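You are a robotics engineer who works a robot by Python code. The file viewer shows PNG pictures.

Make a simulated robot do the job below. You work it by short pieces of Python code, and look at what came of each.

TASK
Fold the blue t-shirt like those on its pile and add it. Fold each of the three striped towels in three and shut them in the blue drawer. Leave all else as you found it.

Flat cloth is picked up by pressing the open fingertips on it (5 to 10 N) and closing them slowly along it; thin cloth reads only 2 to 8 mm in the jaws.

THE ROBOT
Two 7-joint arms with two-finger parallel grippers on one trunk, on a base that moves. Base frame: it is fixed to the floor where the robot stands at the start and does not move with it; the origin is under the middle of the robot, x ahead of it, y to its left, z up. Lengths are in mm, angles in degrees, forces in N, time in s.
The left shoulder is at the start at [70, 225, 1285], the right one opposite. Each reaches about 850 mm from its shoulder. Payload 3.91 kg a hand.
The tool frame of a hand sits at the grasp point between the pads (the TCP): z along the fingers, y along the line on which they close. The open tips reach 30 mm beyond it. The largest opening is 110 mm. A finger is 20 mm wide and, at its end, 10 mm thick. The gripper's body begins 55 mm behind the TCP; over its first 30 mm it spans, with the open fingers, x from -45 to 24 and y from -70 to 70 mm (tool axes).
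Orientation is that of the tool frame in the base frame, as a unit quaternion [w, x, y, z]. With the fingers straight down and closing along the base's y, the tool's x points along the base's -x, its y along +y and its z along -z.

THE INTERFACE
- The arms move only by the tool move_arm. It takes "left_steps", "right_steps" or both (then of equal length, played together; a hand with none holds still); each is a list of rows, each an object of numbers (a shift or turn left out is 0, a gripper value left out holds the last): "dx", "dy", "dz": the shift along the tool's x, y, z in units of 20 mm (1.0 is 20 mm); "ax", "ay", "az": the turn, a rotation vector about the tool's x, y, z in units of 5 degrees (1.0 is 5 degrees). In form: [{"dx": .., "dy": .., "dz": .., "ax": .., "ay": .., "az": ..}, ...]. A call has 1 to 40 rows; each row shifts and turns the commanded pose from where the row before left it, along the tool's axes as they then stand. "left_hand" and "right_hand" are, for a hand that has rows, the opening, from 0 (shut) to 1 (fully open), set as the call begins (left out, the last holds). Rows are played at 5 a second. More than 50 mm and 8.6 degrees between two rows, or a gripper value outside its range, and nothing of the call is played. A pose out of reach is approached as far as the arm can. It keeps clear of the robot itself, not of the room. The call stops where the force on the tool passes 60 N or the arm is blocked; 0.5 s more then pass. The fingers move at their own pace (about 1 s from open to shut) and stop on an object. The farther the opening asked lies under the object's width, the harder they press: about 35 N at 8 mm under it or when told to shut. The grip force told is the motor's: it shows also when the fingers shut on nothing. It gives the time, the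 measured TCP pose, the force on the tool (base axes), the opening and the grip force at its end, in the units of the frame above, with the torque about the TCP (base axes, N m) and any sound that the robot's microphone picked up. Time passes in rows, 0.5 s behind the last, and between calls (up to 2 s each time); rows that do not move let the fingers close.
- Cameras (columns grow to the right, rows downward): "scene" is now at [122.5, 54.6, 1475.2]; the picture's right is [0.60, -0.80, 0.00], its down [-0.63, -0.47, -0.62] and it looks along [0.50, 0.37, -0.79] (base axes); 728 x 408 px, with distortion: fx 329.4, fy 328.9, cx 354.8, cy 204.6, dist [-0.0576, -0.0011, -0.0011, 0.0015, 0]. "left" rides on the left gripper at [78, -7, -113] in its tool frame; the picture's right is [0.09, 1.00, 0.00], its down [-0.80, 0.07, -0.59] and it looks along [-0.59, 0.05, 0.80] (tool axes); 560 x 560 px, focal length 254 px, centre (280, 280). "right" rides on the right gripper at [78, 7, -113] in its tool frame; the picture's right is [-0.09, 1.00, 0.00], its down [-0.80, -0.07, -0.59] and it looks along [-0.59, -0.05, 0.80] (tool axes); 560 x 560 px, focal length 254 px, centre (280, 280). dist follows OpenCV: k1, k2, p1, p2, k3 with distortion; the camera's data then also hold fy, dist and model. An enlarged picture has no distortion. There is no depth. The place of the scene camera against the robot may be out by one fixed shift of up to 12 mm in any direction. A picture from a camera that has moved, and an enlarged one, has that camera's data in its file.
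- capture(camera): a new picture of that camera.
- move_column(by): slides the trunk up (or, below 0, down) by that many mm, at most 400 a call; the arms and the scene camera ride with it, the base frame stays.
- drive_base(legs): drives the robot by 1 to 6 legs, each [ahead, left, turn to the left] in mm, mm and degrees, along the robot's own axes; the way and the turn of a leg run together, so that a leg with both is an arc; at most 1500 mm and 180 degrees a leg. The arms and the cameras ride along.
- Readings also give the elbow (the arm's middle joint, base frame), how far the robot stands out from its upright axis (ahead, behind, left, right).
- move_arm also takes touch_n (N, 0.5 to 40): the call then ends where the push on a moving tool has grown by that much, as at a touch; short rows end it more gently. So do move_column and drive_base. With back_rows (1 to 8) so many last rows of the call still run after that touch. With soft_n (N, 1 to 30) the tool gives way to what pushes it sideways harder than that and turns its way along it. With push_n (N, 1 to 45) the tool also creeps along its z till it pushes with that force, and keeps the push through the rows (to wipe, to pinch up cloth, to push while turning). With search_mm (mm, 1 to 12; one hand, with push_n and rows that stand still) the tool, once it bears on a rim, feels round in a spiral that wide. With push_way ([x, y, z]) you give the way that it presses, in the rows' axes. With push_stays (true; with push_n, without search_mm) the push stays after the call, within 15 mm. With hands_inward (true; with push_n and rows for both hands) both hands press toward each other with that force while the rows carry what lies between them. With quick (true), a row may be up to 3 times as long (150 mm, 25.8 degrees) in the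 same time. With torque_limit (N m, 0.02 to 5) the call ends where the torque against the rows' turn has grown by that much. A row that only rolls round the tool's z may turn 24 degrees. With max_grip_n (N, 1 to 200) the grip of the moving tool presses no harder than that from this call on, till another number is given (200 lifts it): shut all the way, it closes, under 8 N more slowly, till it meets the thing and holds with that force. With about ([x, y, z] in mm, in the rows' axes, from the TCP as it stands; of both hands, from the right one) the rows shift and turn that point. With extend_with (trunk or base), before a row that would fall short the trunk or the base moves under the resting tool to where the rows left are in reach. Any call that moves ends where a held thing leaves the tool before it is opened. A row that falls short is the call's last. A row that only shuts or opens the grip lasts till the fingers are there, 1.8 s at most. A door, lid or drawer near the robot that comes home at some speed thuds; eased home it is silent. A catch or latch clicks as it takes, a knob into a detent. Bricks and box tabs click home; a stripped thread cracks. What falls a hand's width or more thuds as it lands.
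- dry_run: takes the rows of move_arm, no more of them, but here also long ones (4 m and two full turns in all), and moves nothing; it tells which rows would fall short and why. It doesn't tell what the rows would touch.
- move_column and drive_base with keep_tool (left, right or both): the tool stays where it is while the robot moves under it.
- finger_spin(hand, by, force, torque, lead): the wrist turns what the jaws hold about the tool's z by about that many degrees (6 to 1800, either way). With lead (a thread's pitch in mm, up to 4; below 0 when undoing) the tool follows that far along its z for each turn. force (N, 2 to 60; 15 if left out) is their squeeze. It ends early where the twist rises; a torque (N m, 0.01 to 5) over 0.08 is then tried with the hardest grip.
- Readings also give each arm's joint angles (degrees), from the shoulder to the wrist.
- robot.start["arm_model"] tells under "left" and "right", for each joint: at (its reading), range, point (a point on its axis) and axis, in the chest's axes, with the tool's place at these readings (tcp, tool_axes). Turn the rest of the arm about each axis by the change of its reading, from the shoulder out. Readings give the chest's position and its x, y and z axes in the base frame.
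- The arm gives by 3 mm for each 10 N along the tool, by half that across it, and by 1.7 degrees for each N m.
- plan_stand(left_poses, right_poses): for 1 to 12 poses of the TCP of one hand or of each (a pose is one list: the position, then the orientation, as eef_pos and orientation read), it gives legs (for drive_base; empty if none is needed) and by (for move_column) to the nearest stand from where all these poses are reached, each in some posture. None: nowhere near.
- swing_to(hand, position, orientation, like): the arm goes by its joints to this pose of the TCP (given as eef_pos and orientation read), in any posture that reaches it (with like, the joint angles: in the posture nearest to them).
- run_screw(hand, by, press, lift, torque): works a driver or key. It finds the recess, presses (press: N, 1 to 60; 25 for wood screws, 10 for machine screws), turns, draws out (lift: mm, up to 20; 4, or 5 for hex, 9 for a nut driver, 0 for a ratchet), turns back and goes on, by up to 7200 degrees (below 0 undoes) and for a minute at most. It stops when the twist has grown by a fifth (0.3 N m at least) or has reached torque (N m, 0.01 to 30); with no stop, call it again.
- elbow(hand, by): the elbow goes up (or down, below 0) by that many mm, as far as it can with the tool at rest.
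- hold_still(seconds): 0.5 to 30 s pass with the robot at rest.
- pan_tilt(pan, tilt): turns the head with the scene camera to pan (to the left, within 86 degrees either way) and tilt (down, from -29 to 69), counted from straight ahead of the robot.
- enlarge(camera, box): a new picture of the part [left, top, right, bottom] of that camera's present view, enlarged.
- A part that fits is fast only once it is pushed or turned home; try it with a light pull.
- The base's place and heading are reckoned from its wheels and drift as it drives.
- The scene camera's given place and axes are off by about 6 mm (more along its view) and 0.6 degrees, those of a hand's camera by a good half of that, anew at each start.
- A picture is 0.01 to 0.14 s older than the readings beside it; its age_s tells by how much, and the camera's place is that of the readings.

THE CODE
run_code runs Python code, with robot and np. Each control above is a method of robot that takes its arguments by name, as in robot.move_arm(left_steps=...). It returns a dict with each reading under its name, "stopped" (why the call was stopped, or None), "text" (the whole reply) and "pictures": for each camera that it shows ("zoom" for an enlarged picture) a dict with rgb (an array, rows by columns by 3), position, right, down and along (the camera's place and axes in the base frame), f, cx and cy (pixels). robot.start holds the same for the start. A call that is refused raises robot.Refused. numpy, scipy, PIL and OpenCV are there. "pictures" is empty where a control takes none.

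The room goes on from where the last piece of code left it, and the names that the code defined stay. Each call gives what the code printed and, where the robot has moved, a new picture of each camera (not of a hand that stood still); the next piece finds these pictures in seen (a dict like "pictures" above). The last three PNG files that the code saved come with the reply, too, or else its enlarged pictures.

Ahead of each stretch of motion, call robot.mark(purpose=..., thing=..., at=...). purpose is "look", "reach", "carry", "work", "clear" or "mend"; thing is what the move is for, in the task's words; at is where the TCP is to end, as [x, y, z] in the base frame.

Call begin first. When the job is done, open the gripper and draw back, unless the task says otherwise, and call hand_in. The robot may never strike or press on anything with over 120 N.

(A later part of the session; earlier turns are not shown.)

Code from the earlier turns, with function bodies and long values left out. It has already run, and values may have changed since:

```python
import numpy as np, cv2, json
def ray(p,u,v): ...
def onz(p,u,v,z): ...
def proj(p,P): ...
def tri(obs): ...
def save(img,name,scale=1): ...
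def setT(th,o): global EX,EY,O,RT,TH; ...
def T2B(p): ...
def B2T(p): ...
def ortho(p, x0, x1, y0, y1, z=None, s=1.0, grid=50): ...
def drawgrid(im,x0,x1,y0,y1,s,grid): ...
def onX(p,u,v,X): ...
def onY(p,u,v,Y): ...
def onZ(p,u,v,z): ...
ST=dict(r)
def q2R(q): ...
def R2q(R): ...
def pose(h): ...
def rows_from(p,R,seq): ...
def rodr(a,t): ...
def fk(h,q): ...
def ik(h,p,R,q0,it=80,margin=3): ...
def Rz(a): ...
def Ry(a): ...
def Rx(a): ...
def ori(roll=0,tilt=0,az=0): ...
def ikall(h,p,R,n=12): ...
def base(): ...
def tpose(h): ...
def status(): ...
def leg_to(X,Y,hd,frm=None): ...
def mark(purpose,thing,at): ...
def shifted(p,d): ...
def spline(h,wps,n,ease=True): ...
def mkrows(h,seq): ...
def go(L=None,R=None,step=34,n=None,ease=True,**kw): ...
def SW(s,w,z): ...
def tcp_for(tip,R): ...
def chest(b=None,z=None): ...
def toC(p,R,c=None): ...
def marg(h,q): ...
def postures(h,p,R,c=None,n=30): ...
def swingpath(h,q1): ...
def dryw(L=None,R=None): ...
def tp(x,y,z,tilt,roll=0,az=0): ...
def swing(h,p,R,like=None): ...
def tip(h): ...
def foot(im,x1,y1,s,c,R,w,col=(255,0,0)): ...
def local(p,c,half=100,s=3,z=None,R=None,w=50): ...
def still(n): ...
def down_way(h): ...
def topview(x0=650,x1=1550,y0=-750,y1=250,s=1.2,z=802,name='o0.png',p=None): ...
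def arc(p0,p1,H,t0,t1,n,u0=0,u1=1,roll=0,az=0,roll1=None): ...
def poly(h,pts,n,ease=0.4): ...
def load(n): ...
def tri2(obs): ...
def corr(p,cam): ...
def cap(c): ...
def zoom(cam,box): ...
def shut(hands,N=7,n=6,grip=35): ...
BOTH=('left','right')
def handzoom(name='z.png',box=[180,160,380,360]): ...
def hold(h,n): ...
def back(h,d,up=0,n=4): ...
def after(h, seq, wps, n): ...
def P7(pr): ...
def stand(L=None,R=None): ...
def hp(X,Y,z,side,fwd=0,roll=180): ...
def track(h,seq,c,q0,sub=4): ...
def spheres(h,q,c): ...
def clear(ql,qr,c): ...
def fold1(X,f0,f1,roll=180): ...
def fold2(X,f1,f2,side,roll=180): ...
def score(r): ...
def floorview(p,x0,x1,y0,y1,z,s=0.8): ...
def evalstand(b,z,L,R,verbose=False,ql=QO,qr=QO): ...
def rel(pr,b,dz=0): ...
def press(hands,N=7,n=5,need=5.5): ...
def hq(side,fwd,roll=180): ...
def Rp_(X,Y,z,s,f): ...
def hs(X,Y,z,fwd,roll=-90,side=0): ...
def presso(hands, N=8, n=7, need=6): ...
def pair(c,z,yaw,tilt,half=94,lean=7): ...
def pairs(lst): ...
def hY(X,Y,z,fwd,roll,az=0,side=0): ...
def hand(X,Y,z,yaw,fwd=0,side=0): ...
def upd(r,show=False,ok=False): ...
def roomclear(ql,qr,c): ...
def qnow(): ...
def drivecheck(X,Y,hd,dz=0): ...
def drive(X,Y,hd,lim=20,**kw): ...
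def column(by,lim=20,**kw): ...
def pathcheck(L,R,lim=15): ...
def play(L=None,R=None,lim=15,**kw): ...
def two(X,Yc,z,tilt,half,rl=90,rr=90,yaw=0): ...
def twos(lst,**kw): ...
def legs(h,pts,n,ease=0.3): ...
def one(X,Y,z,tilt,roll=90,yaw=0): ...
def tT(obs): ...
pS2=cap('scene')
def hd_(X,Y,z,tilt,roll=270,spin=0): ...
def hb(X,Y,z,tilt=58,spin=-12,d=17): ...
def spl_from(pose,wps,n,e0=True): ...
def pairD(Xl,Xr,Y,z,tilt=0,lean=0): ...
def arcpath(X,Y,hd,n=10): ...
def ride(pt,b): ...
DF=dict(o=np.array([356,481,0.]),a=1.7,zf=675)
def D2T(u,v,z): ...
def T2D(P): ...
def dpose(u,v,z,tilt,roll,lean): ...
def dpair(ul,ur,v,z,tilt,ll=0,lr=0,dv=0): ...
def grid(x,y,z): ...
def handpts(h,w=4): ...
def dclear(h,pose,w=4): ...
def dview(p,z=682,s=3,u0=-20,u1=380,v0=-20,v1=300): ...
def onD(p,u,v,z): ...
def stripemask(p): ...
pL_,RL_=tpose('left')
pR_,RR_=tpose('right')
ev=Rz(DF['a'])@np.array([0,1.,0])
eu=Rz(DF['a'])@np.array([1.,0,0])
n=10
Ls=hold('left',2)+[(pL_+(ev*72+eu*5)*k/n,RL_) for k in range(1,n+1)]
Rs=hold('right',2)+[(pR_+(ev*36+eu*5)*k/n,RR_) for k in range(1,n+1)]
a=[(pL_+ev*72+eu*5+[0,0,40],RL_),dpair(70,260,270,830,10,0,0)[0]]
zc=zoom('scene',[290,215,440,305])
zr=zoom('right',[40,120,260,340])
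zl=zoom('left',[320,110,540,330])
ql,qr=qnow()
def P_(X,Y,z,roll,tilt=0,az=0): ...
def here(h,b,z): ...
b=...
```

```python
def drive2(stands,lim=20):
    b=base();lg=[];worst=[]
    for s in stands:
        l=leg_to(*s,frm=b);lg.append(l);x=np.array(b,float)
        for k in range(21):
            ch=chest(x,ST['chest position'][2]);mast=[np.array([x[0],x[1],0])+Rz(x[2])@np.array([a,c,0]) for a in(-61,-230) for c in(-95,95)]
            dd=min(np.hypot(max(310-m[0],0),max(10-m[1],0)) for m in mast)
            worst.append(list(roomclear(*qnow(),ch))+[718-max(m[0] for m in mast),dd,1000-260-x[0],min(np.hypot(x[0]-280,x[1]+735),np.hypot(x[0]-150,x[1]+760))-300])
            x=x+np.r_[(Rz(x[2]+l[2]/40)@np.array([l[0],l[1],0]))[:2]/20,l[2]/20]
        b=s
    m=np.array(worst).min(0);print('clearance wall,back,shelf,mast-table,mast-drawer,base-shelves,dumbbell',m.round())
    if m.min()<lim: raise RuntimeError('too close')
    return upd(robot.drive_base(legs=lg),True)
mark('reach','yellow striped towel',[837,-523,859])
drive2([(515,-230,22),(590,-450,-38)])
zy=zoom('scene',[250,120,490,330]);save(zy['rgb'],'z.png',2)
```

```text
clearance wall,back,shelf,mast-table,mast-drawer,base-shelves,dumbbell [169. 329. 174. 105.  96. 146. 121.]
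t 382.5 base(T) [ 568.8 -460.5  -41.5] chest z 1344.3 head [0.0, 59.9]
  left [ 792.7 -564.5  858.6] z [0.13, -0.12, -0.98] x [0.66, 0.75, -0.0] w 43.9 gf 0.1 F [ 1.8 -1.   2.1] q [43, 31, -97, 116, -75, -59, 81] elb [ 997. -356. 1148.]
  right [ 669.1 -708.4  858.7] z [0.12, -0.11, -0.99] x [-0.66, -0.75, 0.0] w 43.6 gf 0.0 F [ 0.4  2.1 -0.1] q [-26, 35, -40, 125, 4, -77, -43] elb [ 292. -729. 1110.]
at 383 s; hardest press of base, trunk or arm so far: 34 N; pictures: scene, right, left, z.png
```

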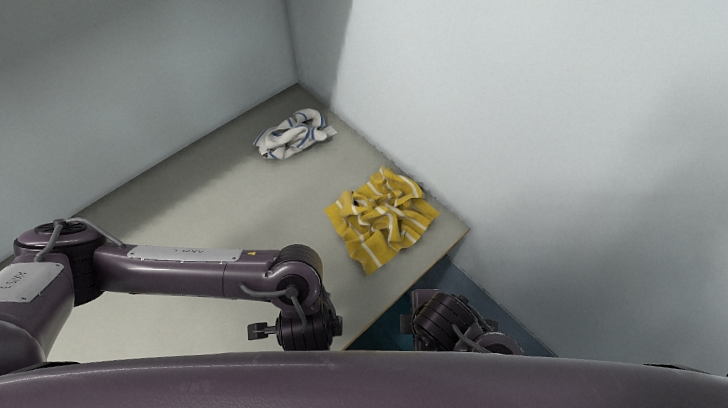

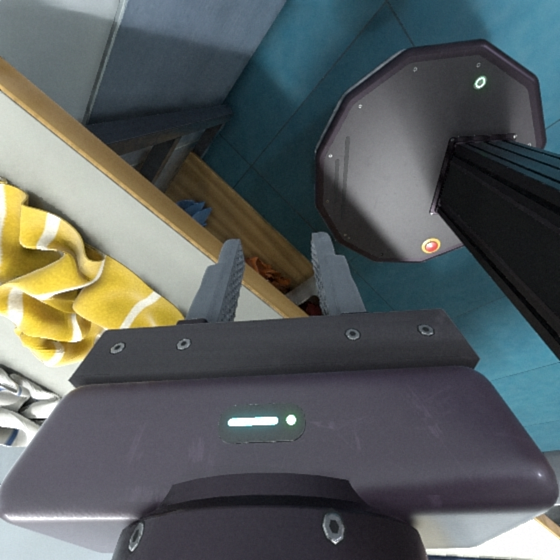

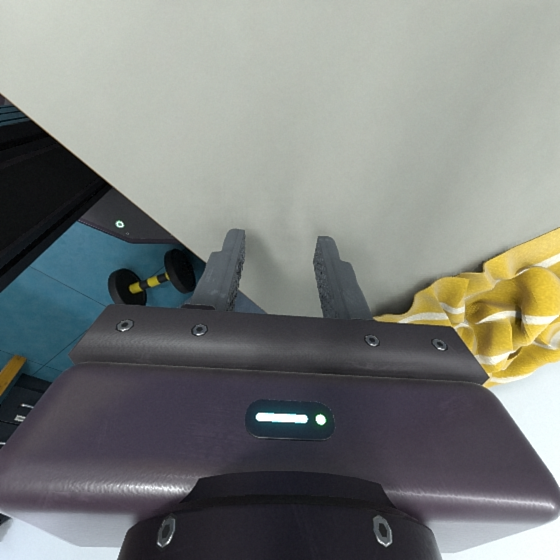

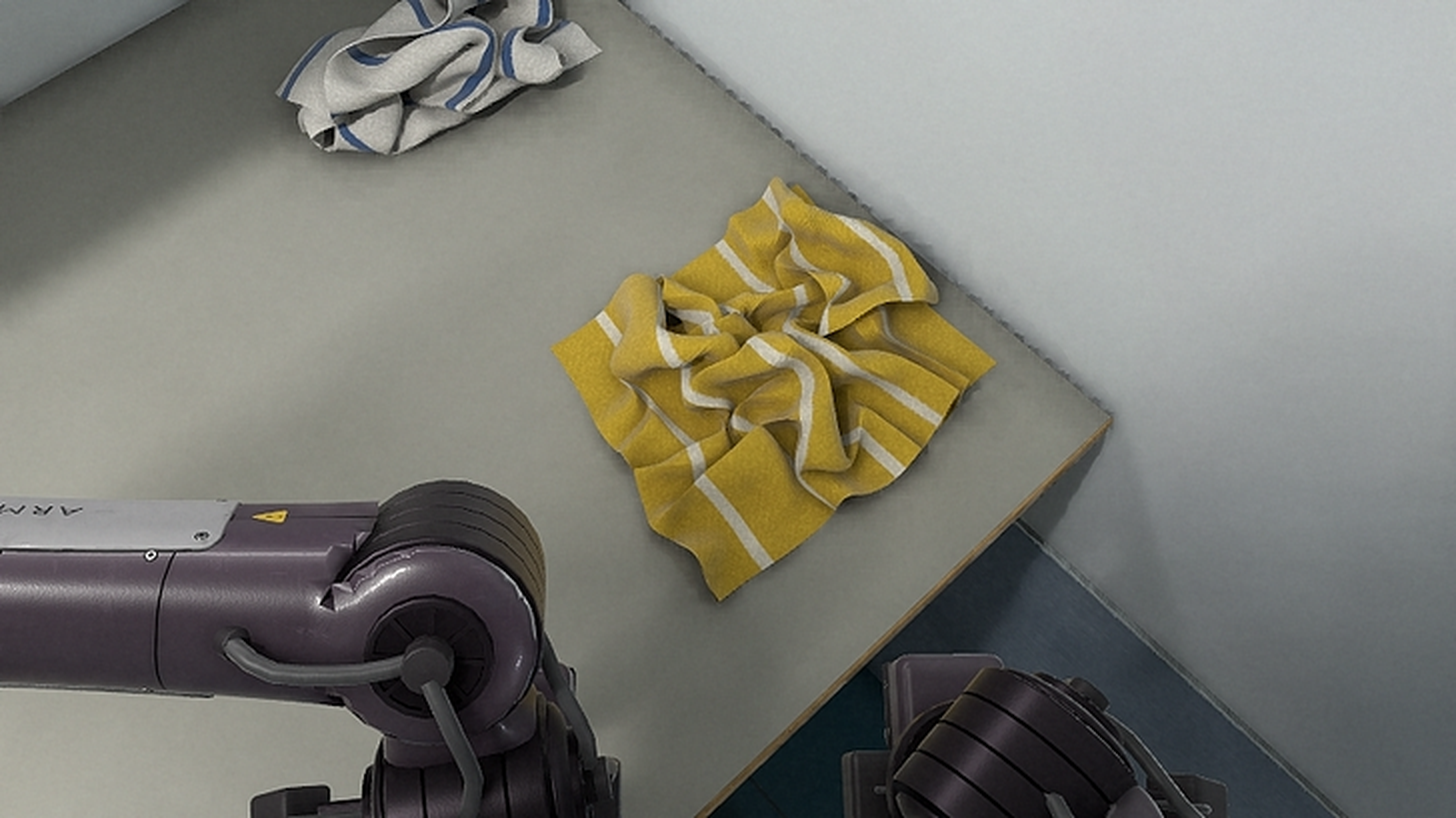

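```python
topview(700,1060,-1010,-660,s=2.6,z=802,p=zy)
print([onZ(zy,u/2,v/2,802).round(1) for u,v in[(552,348),(612,443),(598,315),(720,601),(692,552),(760,573),(1113,420),(697,815)]])
zw=zoom('scene',[235,98,355,170]);save(zw['rgb'],'z.png',2);Zw1=zw
```

```text
[array([1009.8, -748.5,  802. ]), array([ 931.7, -733.5,  802. ]), array([1009. , -787.1,  802. ]), array([ 811.9, -714.7,  802. ]), array([ 845.2, -722.7,  802. ]), array([ 808.6, -744.1,  802. ]), array([ 732.1, -981. ,  802. ]), array([ 733.3, -624.5,  802. ])]
at 383 s; hardest press of base, trunk or arm so far: 34 N; pictures: o0.png, z.png
```

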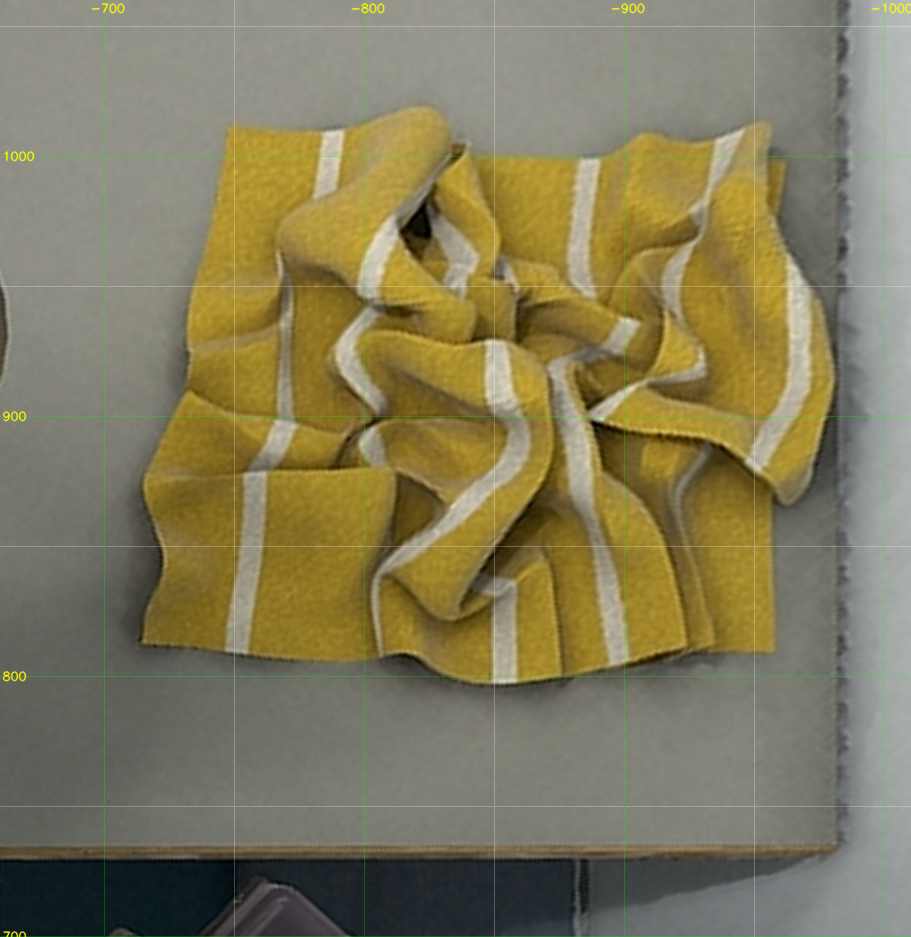

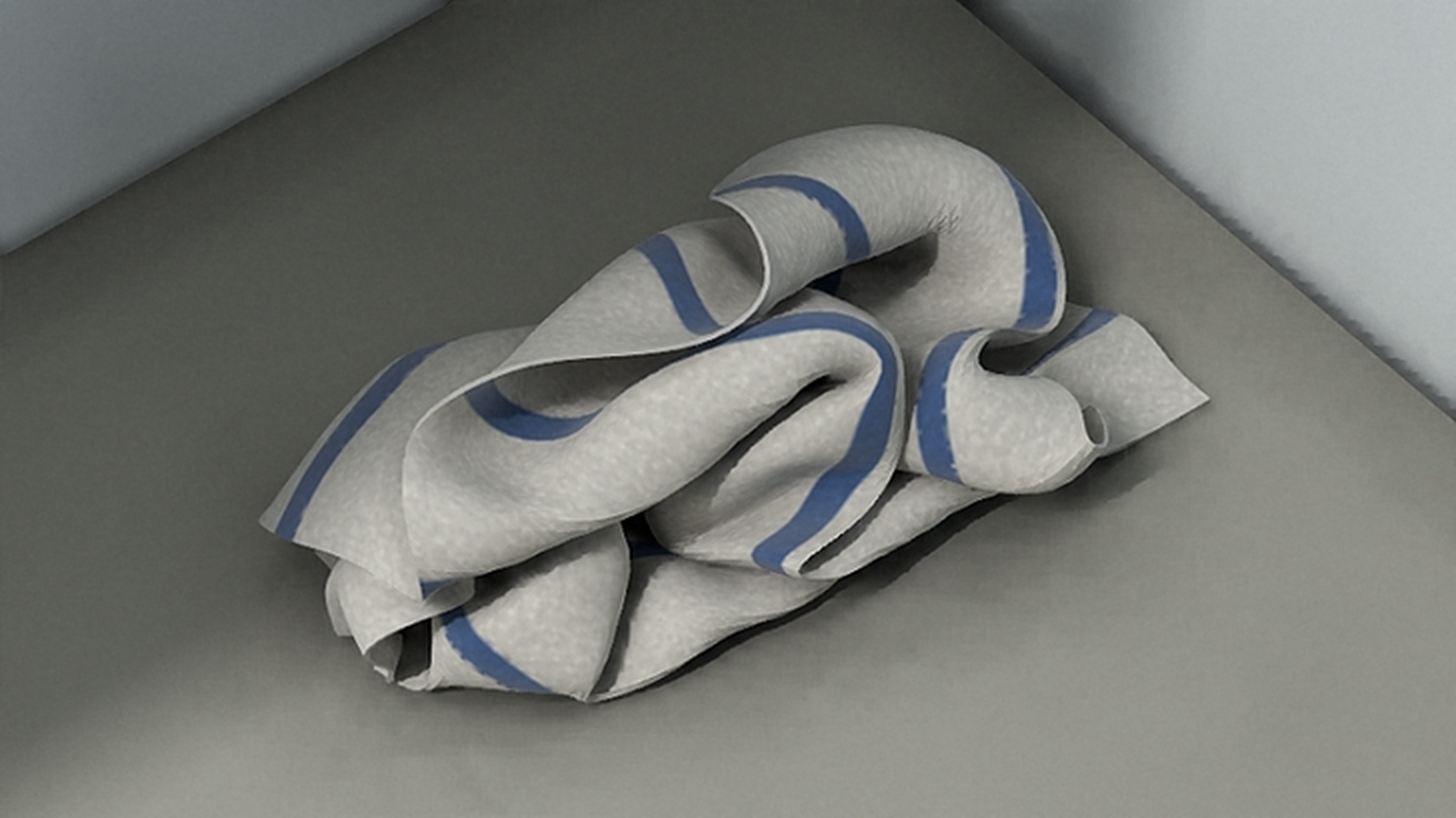

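```python
A=P_(991,-755,836,169,3,-101);B=P_(827,-729,836,-11,3,-101)
mark('reach','yellow striped towel',A[0])
go([P_(920,-680,865,195,6,-60),A],[P_(760,-720,850,15,6,-60),B],n=11,lg=0.365,rg=0.365)
pl=cap('left');pr=cap('right')
a=local(pl,[991,-755,0],half=70,s=4,z=802,R=A[1],w=40);b=local(pr,[827,-729,0],half=70,s=4,z=802,R=B[1],w=40)
save(np.hstack([a,b]),'o0.png');handzoom('z.png',[170,130,390,350])
```

```text
t 386.8 base(T) [ 568.8 -460.5  -41.5] chest z 1344.0 head [0.0, 59.9]
  left [ 991.8 -754.   866. ] z [-0.01, -0.06, -1.0] x [0.98, -0.19, 0.0] w 39.9 gf 0.1 F [1.7 0.  2.9] q [68, 16, -96, 66, -66, -14, -12] elb [1016. -470. 1231.]
  right [ 827.  -728.2  865.4] z [-0.02, -0.05, -1.0] x [-0.98, 0.19, 0.0] w 39.8 gf 0.0 F [-1.4  1.7  1.2] q [-2, 2, -30, 98, -27, -96, 26] elb [ 475. -676. 1044.]
at 387 s; hardest press of base, trunk or arm so far: 34 N; pictures: scene, right, left, o0.png, z.png
```

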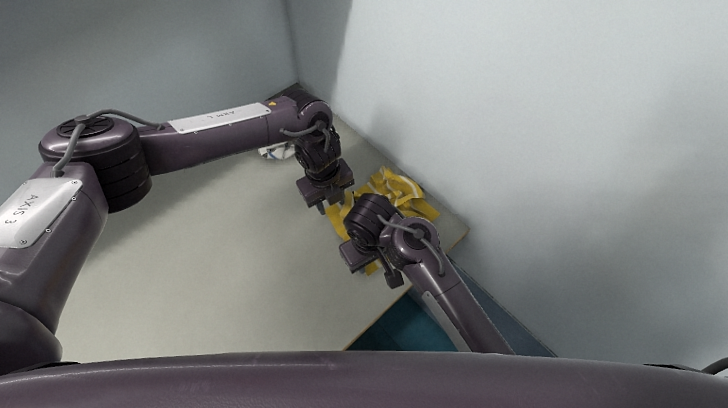

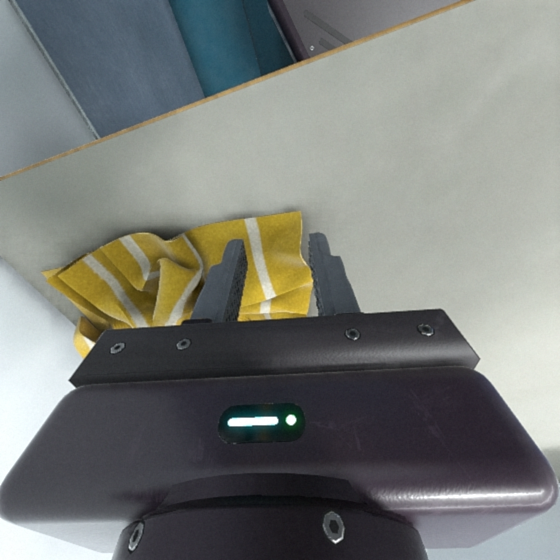

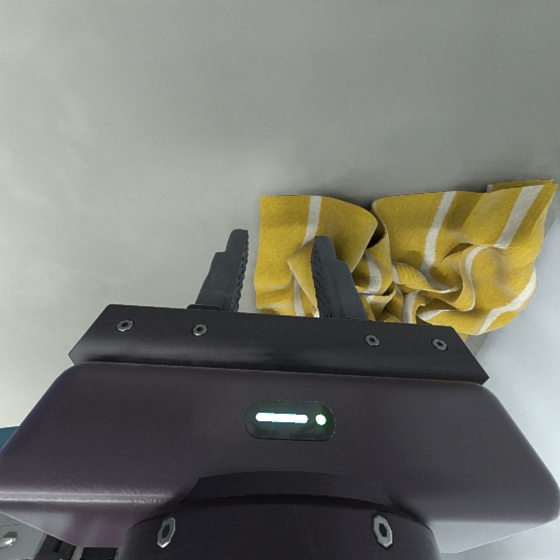

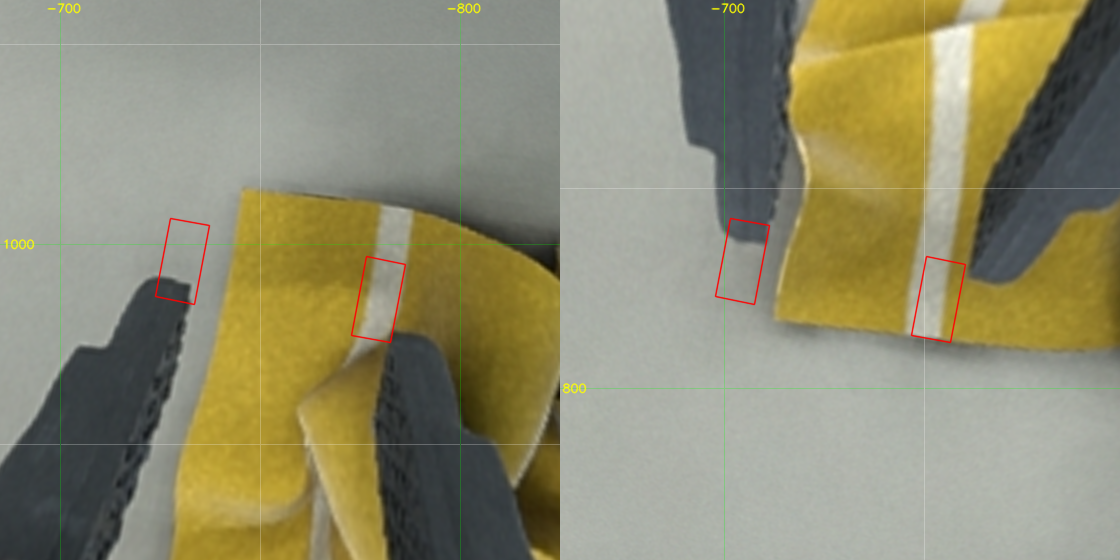

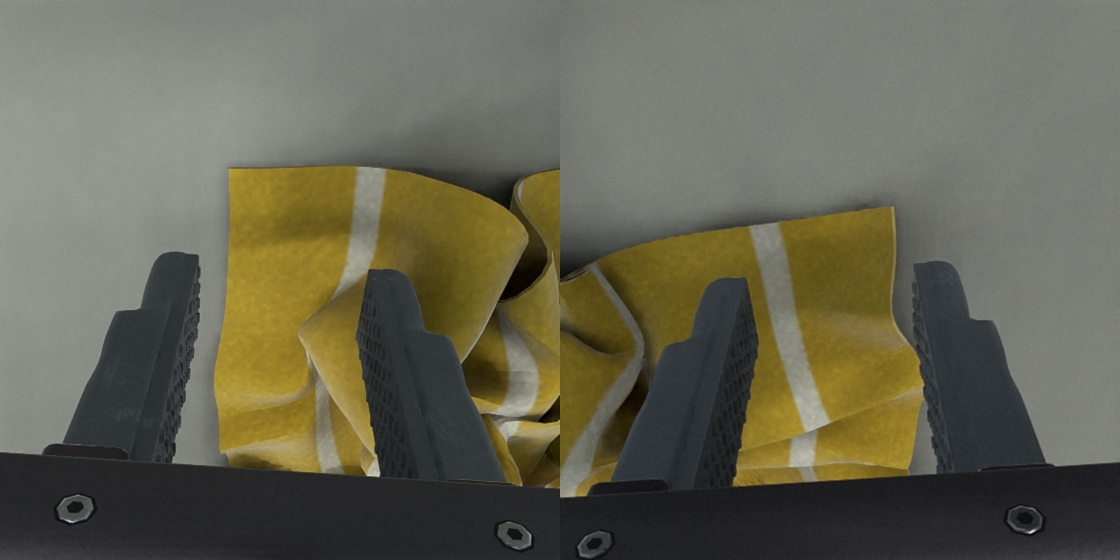

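```python
A=P_(996,-752.5,805,169,3,-101);B=P_(831,-726.5,805,-11,3,-101)
mark('reach','yellow striped towel',A[0])
go([A],[B],n=4,show=False)
presso(BOTH,8,6,6)
handzoom('z1.png',[200,160,360,320])
r=upd(robot.move_arm(left_steps=still(6),right_steps=still(6),left_hand=0,right_hand=0,push_n=7,max_grip_n=45),True)
print(tip('left'),tip('right'))
handzoom('z2.png',[200,160,360,320])
```

```text
press [7.3, 8.6] [array([ 995.8, -751.9,  801.1]), array([ 831.1, -726. ,  801.3])] [[0.27, 0.18, 0.14], [0.0, -0.22, 0.01]]
t 391.4 base(T) [ 568.8 -460.5  -41.5] chest z 1344.2 head [0.0, 59.9]
  left [ 995.8 -751.5  831.3] z [-0.01, -0.04, -1.0] x [0.98, -0.19, -0.0] w 2.1 gf 35.2 F [ 2.  -0.7  5.8] q [65, 13, -98, 58, -63, -13, -16] elb [1003. -479. 1216.]
  right [ 831.2 -725.4  831.4] z [-0.0, -0.05, -1.0] x [-0.98, 0.19, -0.01] w 1.9 gf 34.9 F [-2.   2.4  7.3] q [0, 4, -33, 92, -26, -90, 28] elb [ 477. -691. 1044.]
[ 995.6 -752.7  801.3] [ 831.  -727.1  801.4]
at 391 s; hardest press of base, trunk or arm so far: 34 N; pictures: scene, right, left, z1.png, z2.png
```

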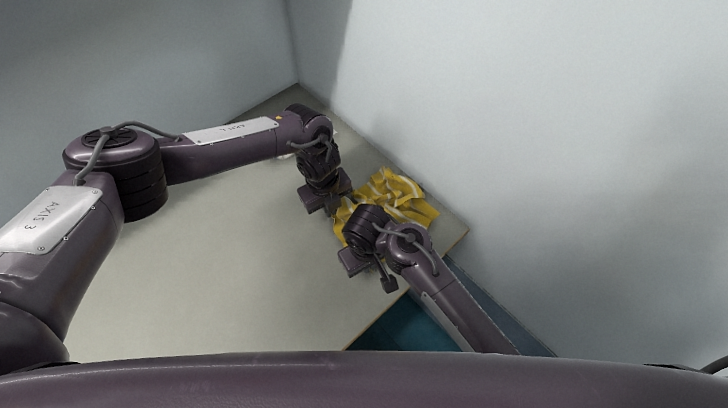

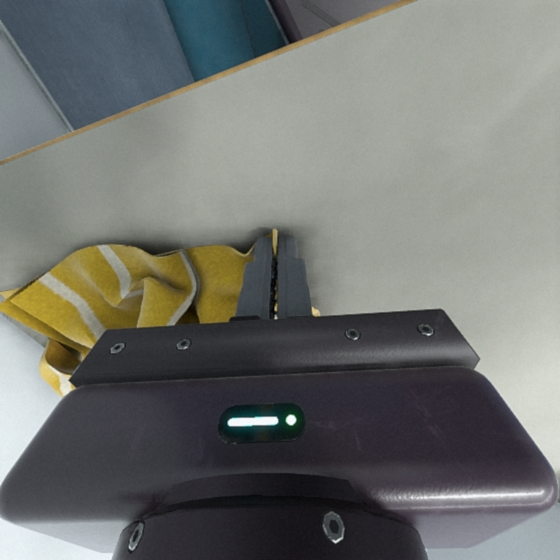

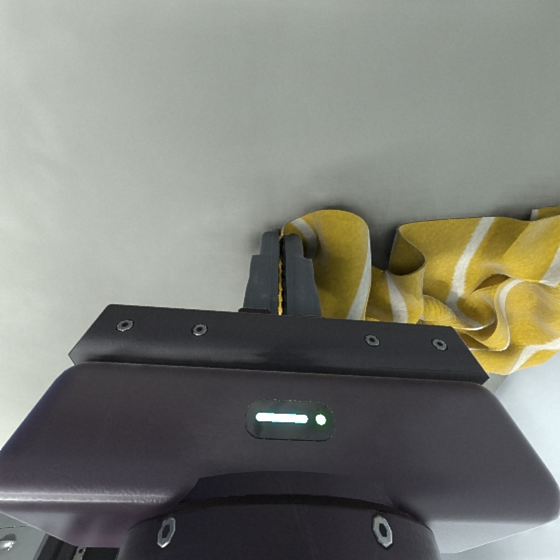

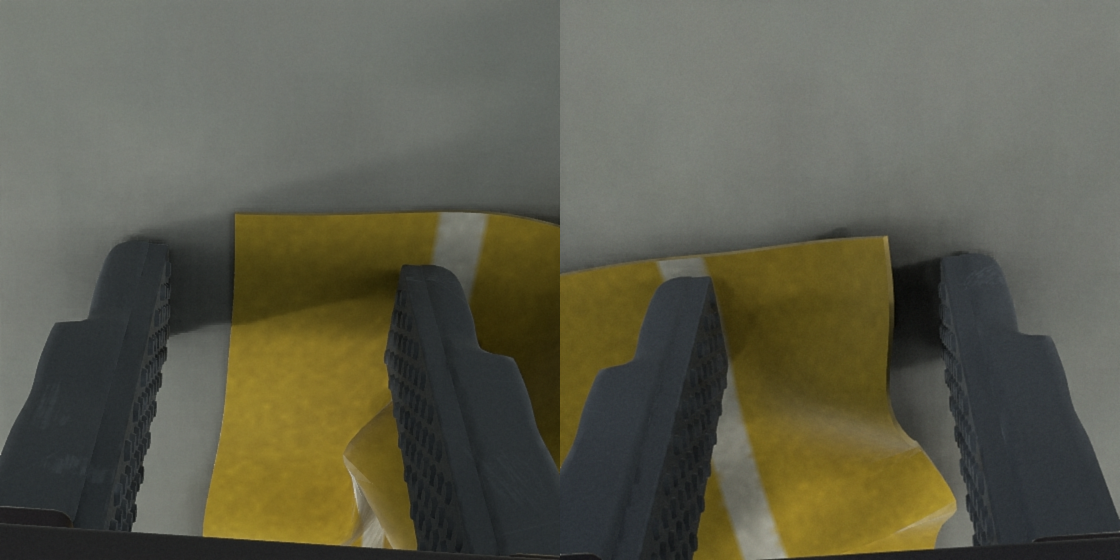

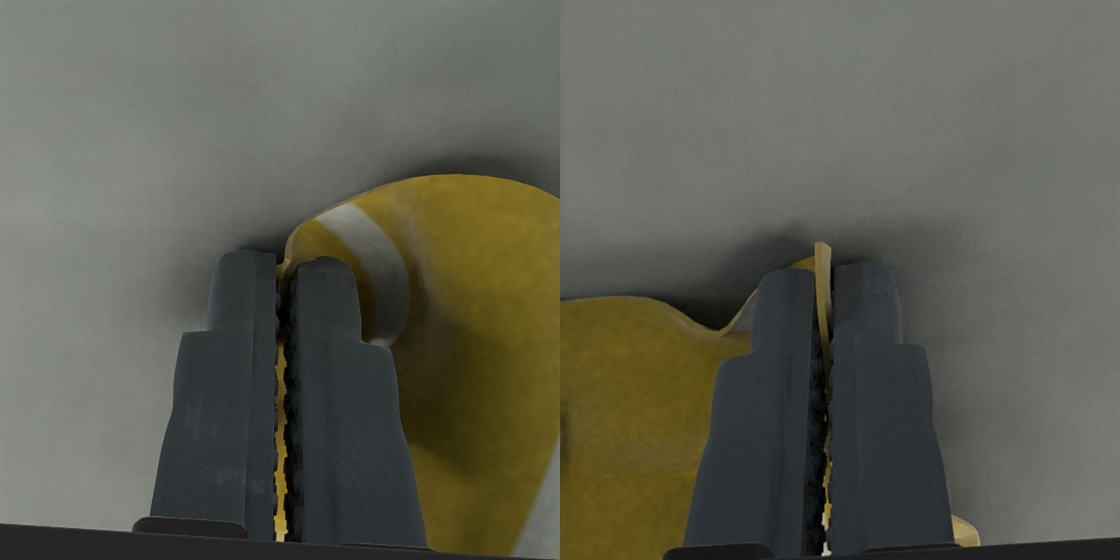

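```python
def pair(cx,cy,z,axis,half,tilt=0):
    """axis: direction from the right hand to the left one (90: side by side); tilt>0: fingers point away from the outer finger"""
    return two(cx,cy,z,tilt,half,rl=270,rr=90,yaw=axis-90)
ql,qr=qnow()
S1=[pair(913,-722,835,-6,92,3),pair(915,-680,872,6,112,8),pair(915,-630,895,22,124,10)]
b0=base();zc_=1344
print('drag',evalstand(b0,zc_,[x[0] for x in S1],[x[1] for x in S1],True,ql,qr))
q1l=track('left',[x[0] for x in S1],chest(b0,zc_),ql)[-1][0];q1r=track('right',[x[1] for x in S1],chest(b0,zc_),qr)[-1][0]
for st,z in[((510,-250,0),1388),((510,-250,0),1420),((490,-250,0),1420)]:
    Rr=Rz(st[2]-b0[2]);mv=lambda P:(Rr@(P[0]-[b0[0],b0[1],0])+[st[0],st[1],z-zc_],Rr@P[1])
    X0=1075
    S2=[(mv(S1[-1][0]),mv(S1[-1][1])),pair(950,-215,1050,80,128,35),pair(X0-30,-250,1180,90,130,58),pair(X0,-250,1240,90,130,66),pair(X0-40,-250,1190,90,130,60),pair(X0-185,-250,1065,90,130,42),pair(X0-300,-250,950,90,130,22),pair(X0-320,-250,915,90,130,12),pair(X0-255,-250,870,90,130,-8),pair(X0-188,-250,816,90,130,-30),pair(X0-150,-250,816,90,130,-30)]
    print(st,z,S2[0][0][0].round(),S2[0][1][0].round(),evalstand(st,z,[x[0] for x in S2],[x[1] for x in S2],z==1420 and st[0]==510,q1l,q1r))
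```

```text
[ 66.  21. -94.  68. -66. -15.  -9.] 0 [ -3.   2. -31.  98. -30. -96.  26.] 0 [ 84.   1. 173. 301. 105.]
[ 66.  40. -91.  90. -65. -19.   3.] 0 [  -4.    6.  -38.  108.  -32. -102.   22.] 0 [124. -21. 223. 282.  76.]
[ 63.  58. -89. 108. -63. -23.  17.] 0 [  -5.    7.  -41.  113.  -34. -103.   11.] 0 [148. -36. 224. 291.  60.]
drag [0, 0, 18, 12, 84, -36, 173, 282, 60]
(510, -250, 0) 1388 [932. -34. 969.] [ 822. -256.  969.] [0, 0, 3, 3, 148, -35, 209, 310, 101]
[ 64.  58. -90. 108. -63. -23.  17.] 0 [  -5.    8.  -42.  113.  -31. -103.    9.] 0 [148. -35. 405. 416. 222.]
[ 59.  62. -84. 125. -48. -48.  31.] 0 [ 10.  31. -45. 126. -36. -92.   7.] 0 [156.  46. 292. 431. 231.]
[ 61.  52. -74. 128. -52. -69.  40.] 0 [ 38.  51. -55. 129. -30. -74.   7.] 0 [160. 134. 211. 385. 137.]
[ 67.  54. -74. 128. -43. -70.  32.] 0 [ 48.  52. -60. 128. -24. -73.   5.] 0 [160. 150. 206. 358. 101.]
[ 58.  54. -72. 131. -48. -72.  36.] 0 [ 43.  54. -61. 132. -26. -75.   9.] 0 [160. 125. 201. 396. 145.]
[ 38.  56. -74. 138. -52. -79.  43.] 0 [ 38.  58. -79. 139. -33. -79.  26.] 0 [160.  43. 188. 527. 294.]
[ 35.  55. -92. 132. -41. -72.  41.] 0 [ 27.  56. -85. 132. -34. -74.  31.] 0 [160.  -7. 196. 597. 371.]
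[ 22.  50. -75. 124. -60. -65.  48.] 0 [ 10.  48. -63. 124. -60. -69.  39.] 0 [160.  11. 222. 595. 405.]
[ 35.  35. -71.  95. -80. -37.  49.] 0 [ 36.  35. -72.  95. -80. -37.  50.] 0 [160. 123. 277. 488. 328.]
[  54.    2. -100.   24.  -81.    7.   24.] 0 [  55.    1. -100.   24.  -81.    7.   24.] 0 [160. 123. 432. 348. 252.]
[  60.   -8. -144.   20.  -63.   49.   41.] 3 [  61.   -7. -144.   22.  -62.   49.   42.] 4 [162. 119. 432. 314. 234.]
(510, -250, 0) 1420 [ 932.  -34. 1001.] [ 822. -256. 1001.] [3, 4, 3, 3, 148, -35, 188, 314, 101]
(490, -250, 0) 1420 [ 912.  -34. 1001.] [ 802. -256. 1001.] [18, 19, 3, 3, 148, -35, 191, 325, 101]
at 391 s; hardest press of base, trunk or arm so far: 34 N; pictures: none, as the robot has not moved
```

```python
mark('carry','yellow striped towel',S1[-1][0][0])
go([x[0] for x in S1],[x[1] for x in S1],n=10)
drive2([(530,-250,0)])
column(44)
print(tip('left'),tip('right'))
ps=topview(650,1420,-1000,100,s=1.2,z=805)
```

```text
path clearance (wall, back, shelf) [158.4 282.4  60. ]
DRY: right hand would fall short: row 5, 6, 7, 8, 9 (row 5: the arm would meet the robot's body; short by 6.0 mm and 2.0 degrees; another posture of the arm reaches the last pose; with extend_with the robot looks for a place from which the rows are in reach)
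Traceback (most recent call last):
  File "code153", line 2, in <module>
    go([x[0] for x in S1],[x[1] for x in S1],n=10)
    ~~^^^^^^^^^^^^^^^^^^^^^^^^^^^^^^^^^^^^^^^^^^^^
  File "code13", line 35, in go
    return play(spline('left',L,n,ease) if L is not None else None,spline('right',R,n,ease) if R is not None else None,**kw)
  File "code89", line 10, in play
    pathcheck(L,R,lim);return _play(L,R,**kw)
                              ~~~~~^^^^^^^^^^
  File "code13", line 26, in play
    if not dry: raise RuntimeError('not in reach')
                ^^^^^^^^^^^^^^^^^^^^^^^^^^^^^^^^^^
RuntimeError: not in reach
at 391 s; hardest press of base, trunk or arm so far: 34 N; pictures: scene
```

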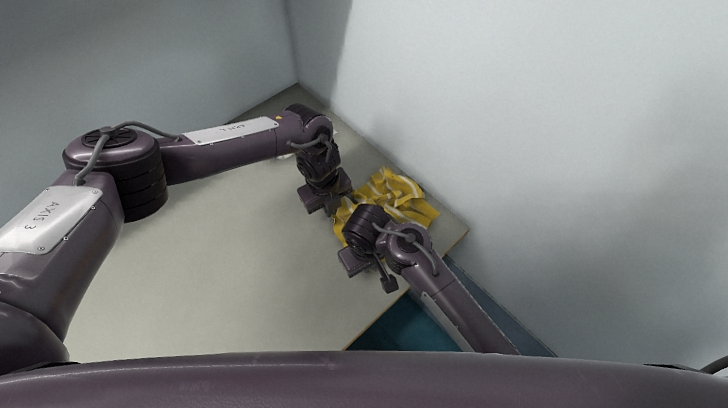

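```python
S1=[pair(920,-730,830,-5,92,3),pair(930,-705,868,6,120,8)]
print(evalstand(b0,zc_,[x[0] for x in S1],[x[1] for x in S1],True,ql,qr))
mark('carry','yellow striped towel',S1[-1][0][0])
go([x[0] for x in S1],[x[1] for x in S1],n=6)
drive2([(530,-250,0)])
column(44)
print(tip('left'),tip('right'))
ps=topview(650,1420,-1000,100,s=1.2,z=805)
```

```text
[ 66.  19. -95.  65. -66. -14. -10.] 0 [ -1.   2. -30.  96. -31. -95.  24.] 0 [ 84.   1. 166. 294. 109.]
[ 67.  35. -91.  81. -64. -16.  -1.] 0 [  -3.    5.  -34.  106.  -33. -100.   20.] 0 [140. -10. 198. 259.  79.]
[0, 0, 18, 15, 84, -10, 166, 259, 79]
path clearance (wall, back, shelf) [156.7 259.3  78.6]
DRY: right hand would fall short: row 4, 5, 6 (row 4: the arm would meet the robot's body; short by 6.0 mm and 2.0 degrees; another posture of the arm reaches the last pose; with extend_with the robot looks for a place from which the rows are in reach)
Traceback (most recent call last):
  File "code154", line 4, in <module>
    go([x[0] for x in S1],[x[1] for x in S1],n=6)
    ~~^^^^^^^^^^^^^^^^^^^^^^^^^^^^^^^^^^^^^^^^^^^
  File "code13", line 35, in go
    return play(spline('left',L,n,ease) if L is not None else None,spline('right',R,n,ease) if R is not None else None,**kw)
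  File "code89", line 10, in play
    pathcheck(L,R,lim);return _play(L,R,**kw)
                              ~~~~~^^^^^^^^^^
  File "code13", line 26, in play
    if not dry: raise RuntimeError('not in reach')
                ^^^^^^^^^^^^^^^^^^^^^^^^^^^^^^^^^^
RuntimeError: not in reach
at 391 s; hardest press of base, trunk or arm so far: 34 N; pictures: scene
```

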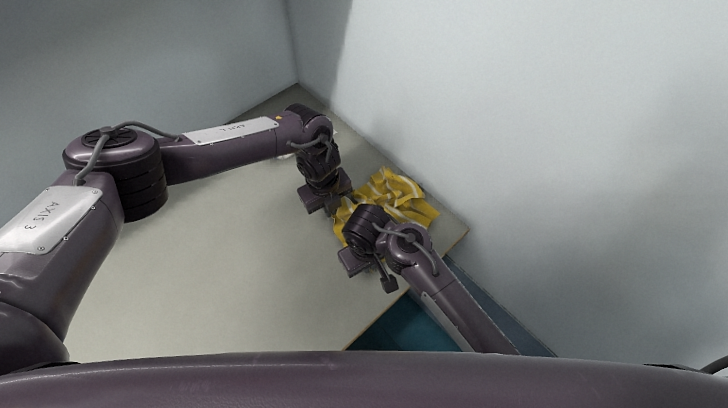

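```python
for c in [(935,-730,850,0,118,8),(945,-740,860,4,120,8),(945,-725,840,4,120,4),(945,-745,870,8,120,15)]:
    S1=[pair(*c)];print(c,S1[0][1][0].round());dryw(spline('left',[S1[0][0]],6),spline('right',[S1[0][1]],6))
```

```text
(935, -730, 850, 0, 118, 8) [ 817. -726.  880.]
DRY: every row is in reach
(945, -740, 860, 4, 120, 8) [ 825. -744.  890.]
DRY: right hand would fall short: row 5 (row 5: the arm would meet the robot's body; short by 4.0 mm and 1.0 degrees; another posture of the arm reaches the last pose; with extend_with the robot looks for a place from which the rows are in reach)
(945, -725, 840, 4, 120, 4) [ 825. -731.  870.]
DRY: every row is in reach
(945, -745, 870, 8, 120, 15) [ 825. -754.  899.]
DRY: every row is in reach
at 391 s; hardest press of base, trunk or arm so far: 34 N; pictures: scene
```

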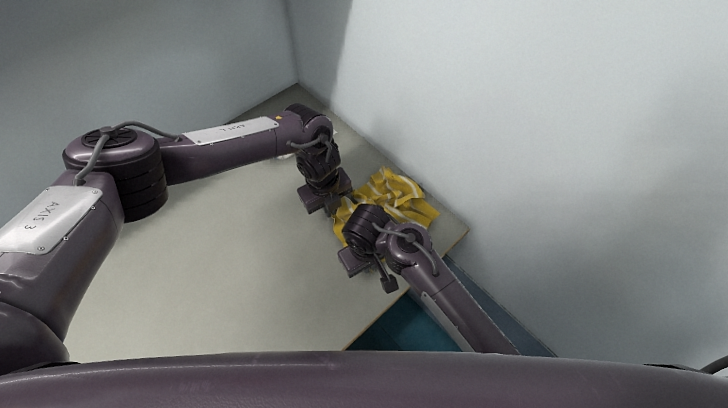

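```python
S1=[pair(935,-730,850,0,118,8)]
mark('carry','yellow striped towel',S1[-1][0][0])
go([x[0] for x in S1],[x[1] for x in S1],n=6,show=False)
drive2([(530,-250,0)])
column(44)
print(tip('left'),tip('right'))
ps=topview(650,1420,-1000,100,s=1.2,z=805)
```

```text
clearance wall,back,shelf,mast-table,mast-drawer,base-shelves,dumbbell [184. 207.  90. 132. 165. 166.  98.]
t 396.2 base(T) [ 524.7 -252.5   -0.4] chest z 1344.0 head [0.0, 59.9]
  left [1066.7 -130.2  877.7] z [0.09, -0.1, -0.99] x [0.75, 0.66, 0.0] w 2.1 gf 34.6 F [ 1.6 -0.3  1. ] q [67, 27, -92, 71, -62, -14, -9] elb [ 852.   92. 1236.]
  right [ 890.4 -287.5  877.2] z [0.09, -0.1, -0.99] x [-0.75, -0.66, -0.0] w 1.9 gf 35.4 F [-2.1  1.9 -0.5] q [-2, 6, -34, 102, -30, -97, 23] elb [ 603. -499. 1044.]
column clearance [409.6 273.2 183.1]
t 397.4 base(T) [ 524.6 -252.6   -0.4] chest z 1387.7 head [0.0, 59.9]
  left [1066.8 -130.7  921. ] z [0.09, -0.1, -0.99] x [0.75, 0.66, 0.0] w 2.1 gf 34.5 F [ 1.2 -0.5  3. ] q [67, 27, -93, 71, -62, -14, -9] elb [ 852.   92. 1280.]
  right [ 890.5 -288.   920.3] z [0.09, -0.1, -0.99] x [-0.75, -0.66, -0.0] w 1.9 gf 34.9 F [-1.5  1.3 -0.9] q [-2, 6, -34, 103, -30, -97, 23] elb [ 603. -499. 1088.]
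[1069.6 -133.9  891.3] [ 893.2 -291.1  890.6]
at 398 s; hardest press of base, trunk or arm so far: 34 N; pictures: scene, right, left, o0.png
```

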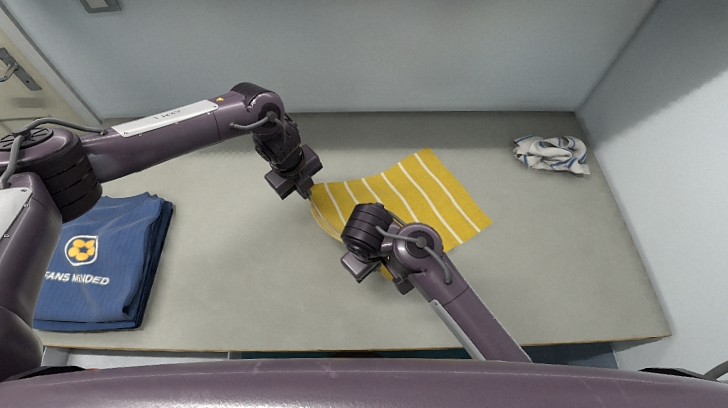

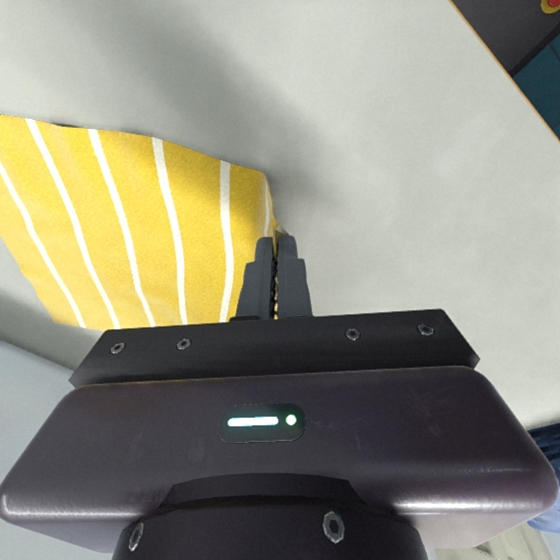

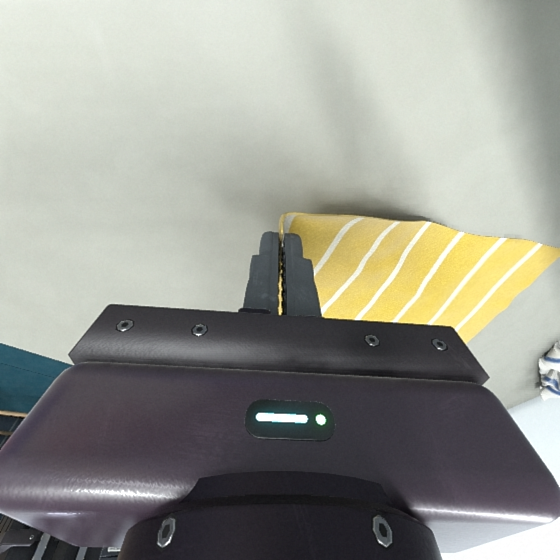

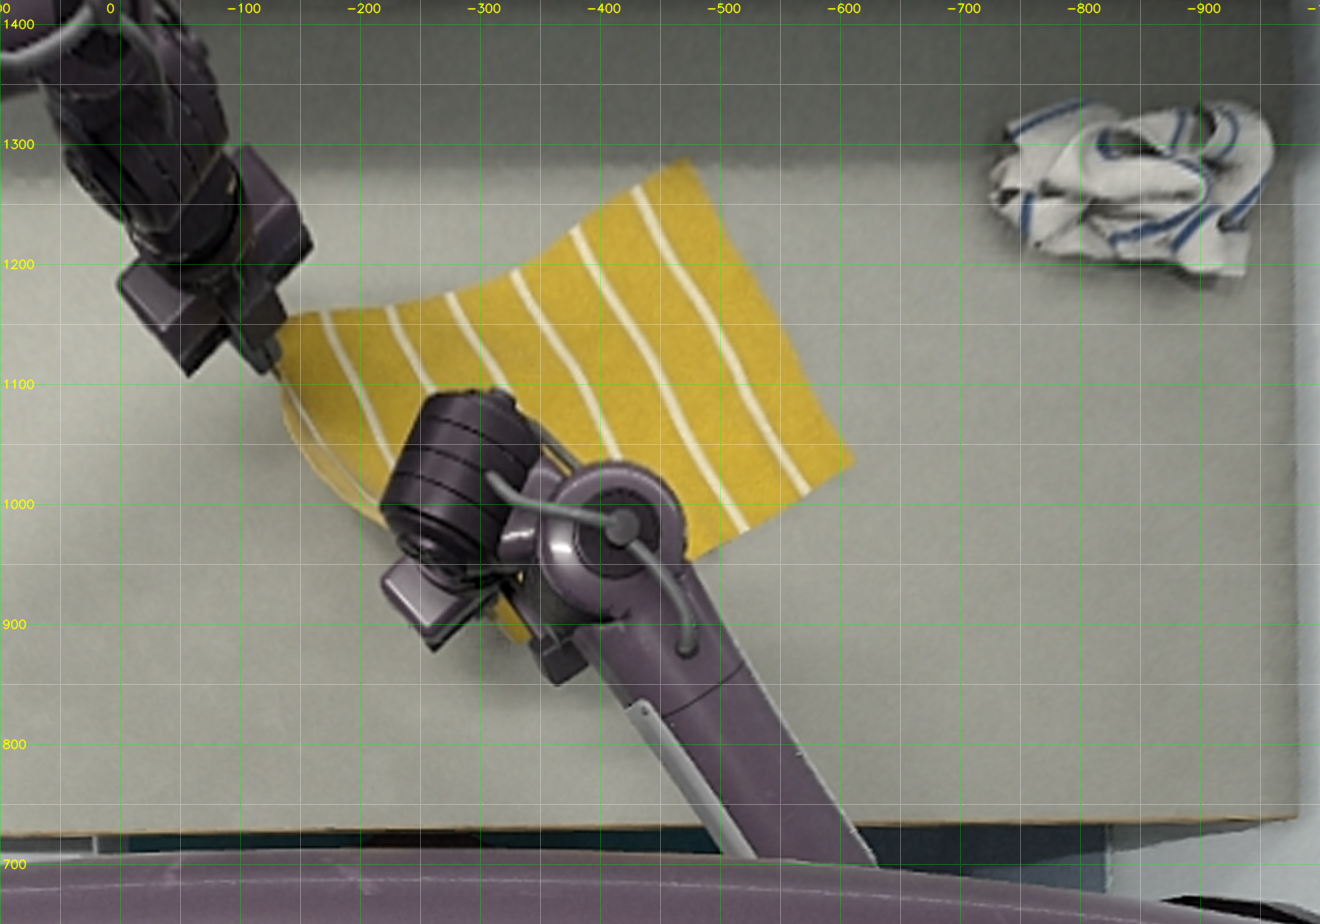

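```python
X0=1080;Yc=-252
S2=[pair(985,-228,985,62,124,22),pair(1030,-248,1120,84,128,46),pair(X0,Yc,1232,90,130,63)]
ql,qr=qnow();print(evalstand(base(),1388,[x[0] for x in S2],[x[1] for x in S2],True,ql,qr))
mark('work','yellow striped towel',S2[-1][0][0])
go([x[0] for x in S2],[x[1] for x in S2],n=17)
ps=cap('scene');save(ps['rgb'],'s.png',2)
```

```text
[ 65.  47. -84. 102. -59. -26.  16.] 0 [   1.   12.  -33.  117.  -39. -104.    9.] 0 [148.   9. 379. 334. 175.]
[ 69.  53. -77. 126. -65. -52.  49.] 0 [ 12.  24. -27. 129. -45. -91.  -6.] 0 [156.  75. 314. 381. 152.]
[ 77.  48. -73. 127. -79. -63.  65.] 0 [ 27.  34. -29. 130. -41. -80.  -7.] 0 [160. 125. 270. 352.  92.]
[0, 0, 5, 11, 148, 9, 270, 334, 92]
DRY: right hand would fall short: row 1, 2, 3, 4, 5, 6, 7 (row 1: the arm would meet the robot's body; short by 5.0 mm and 1.0 degrees; another posture of the arm reaches the last pose; with extend_with the robot looks for a place from which the rows are in reach)
Traceback (most recent call last):
  File "code157", line 5, in <module>
    go([x[0] for x in S2],[x[1] for x in S2],n=17)
    ~~^^^^^^^^^^^^^^^^^^^^^^^^^^^^^^^^^^^^^^^^^^^^
  File "code13", line 35, in go
    return play(spline('left',L,n,ease) if L is not None else None,spline('right',R,n,ease) if R is not None else None,**kw)
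  File "code89", line 10, in play
    pathcheck(L,R,lim);return _play(L,R,**kw)
                              ~~~~~^^^^^^^^^^
  File "code13", line 26, in play
    if not dry: raise RuntimeError('not in reach')
                ^^^^^^^^^^^^^^^^^^^^^^^^^^^^^^^^^^
RuntimeError: not in reach
at 398 s; hardest press of base, trunk or arm so far: 34 N; pictures: scene
```

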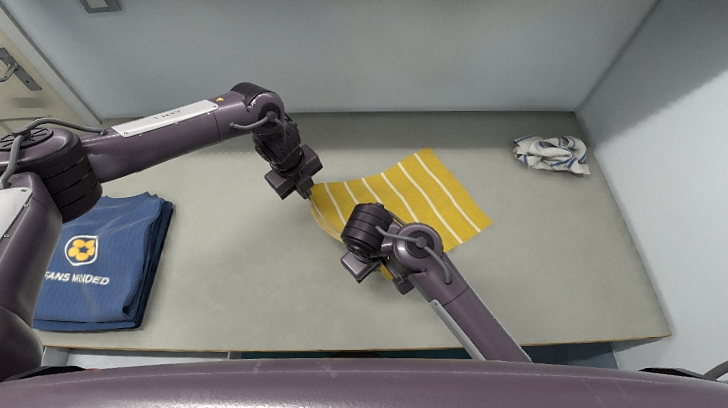

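```python
for w in [(1005,-245,965,62,124,22),(1015,-255,955,62,124,25)]:
    S2=[pair(*w),pair(1045,-252,1110,84,128,46),pair(X0,Yc,1232,90,130,63)]
    ok=dryw(spline('left',[x[0] for x in S2],17),spline('right',[x[1] for x in S2],17))
    if ok:break
if ok:
    mark('work','yellow striped towel',S2[-1][0][0])
    go([x[0] for x in S2],[x[1] for x in S2],n=17)
    ps=cap('scene');save(ps['rgb'],'s.png',2)
```

```text
DRY: right hand would fall short: row 2, 3, 4, 5, 6, 7, 8, 9, 10, 11, 13, 14, 15 (row 2: the arm would meet the robot's body; short by 7.0 mm and 2.0 degrees; another posture of the arm reaches the last pose; with extend_with the robot looks for a place from which the rows are in reach)
DRY: right hand would fall short: row 5, 6 (row 5: the arm would meet the robot's body; short by 18.0 mm and 4.0 degrees; another posture of the arm reaches the last pose; with extend_with the robot looks for a place from which the rows are in reach)
at 398 s; hardest press of base, trunk or arm so far: 34 N; pictures: scene
```

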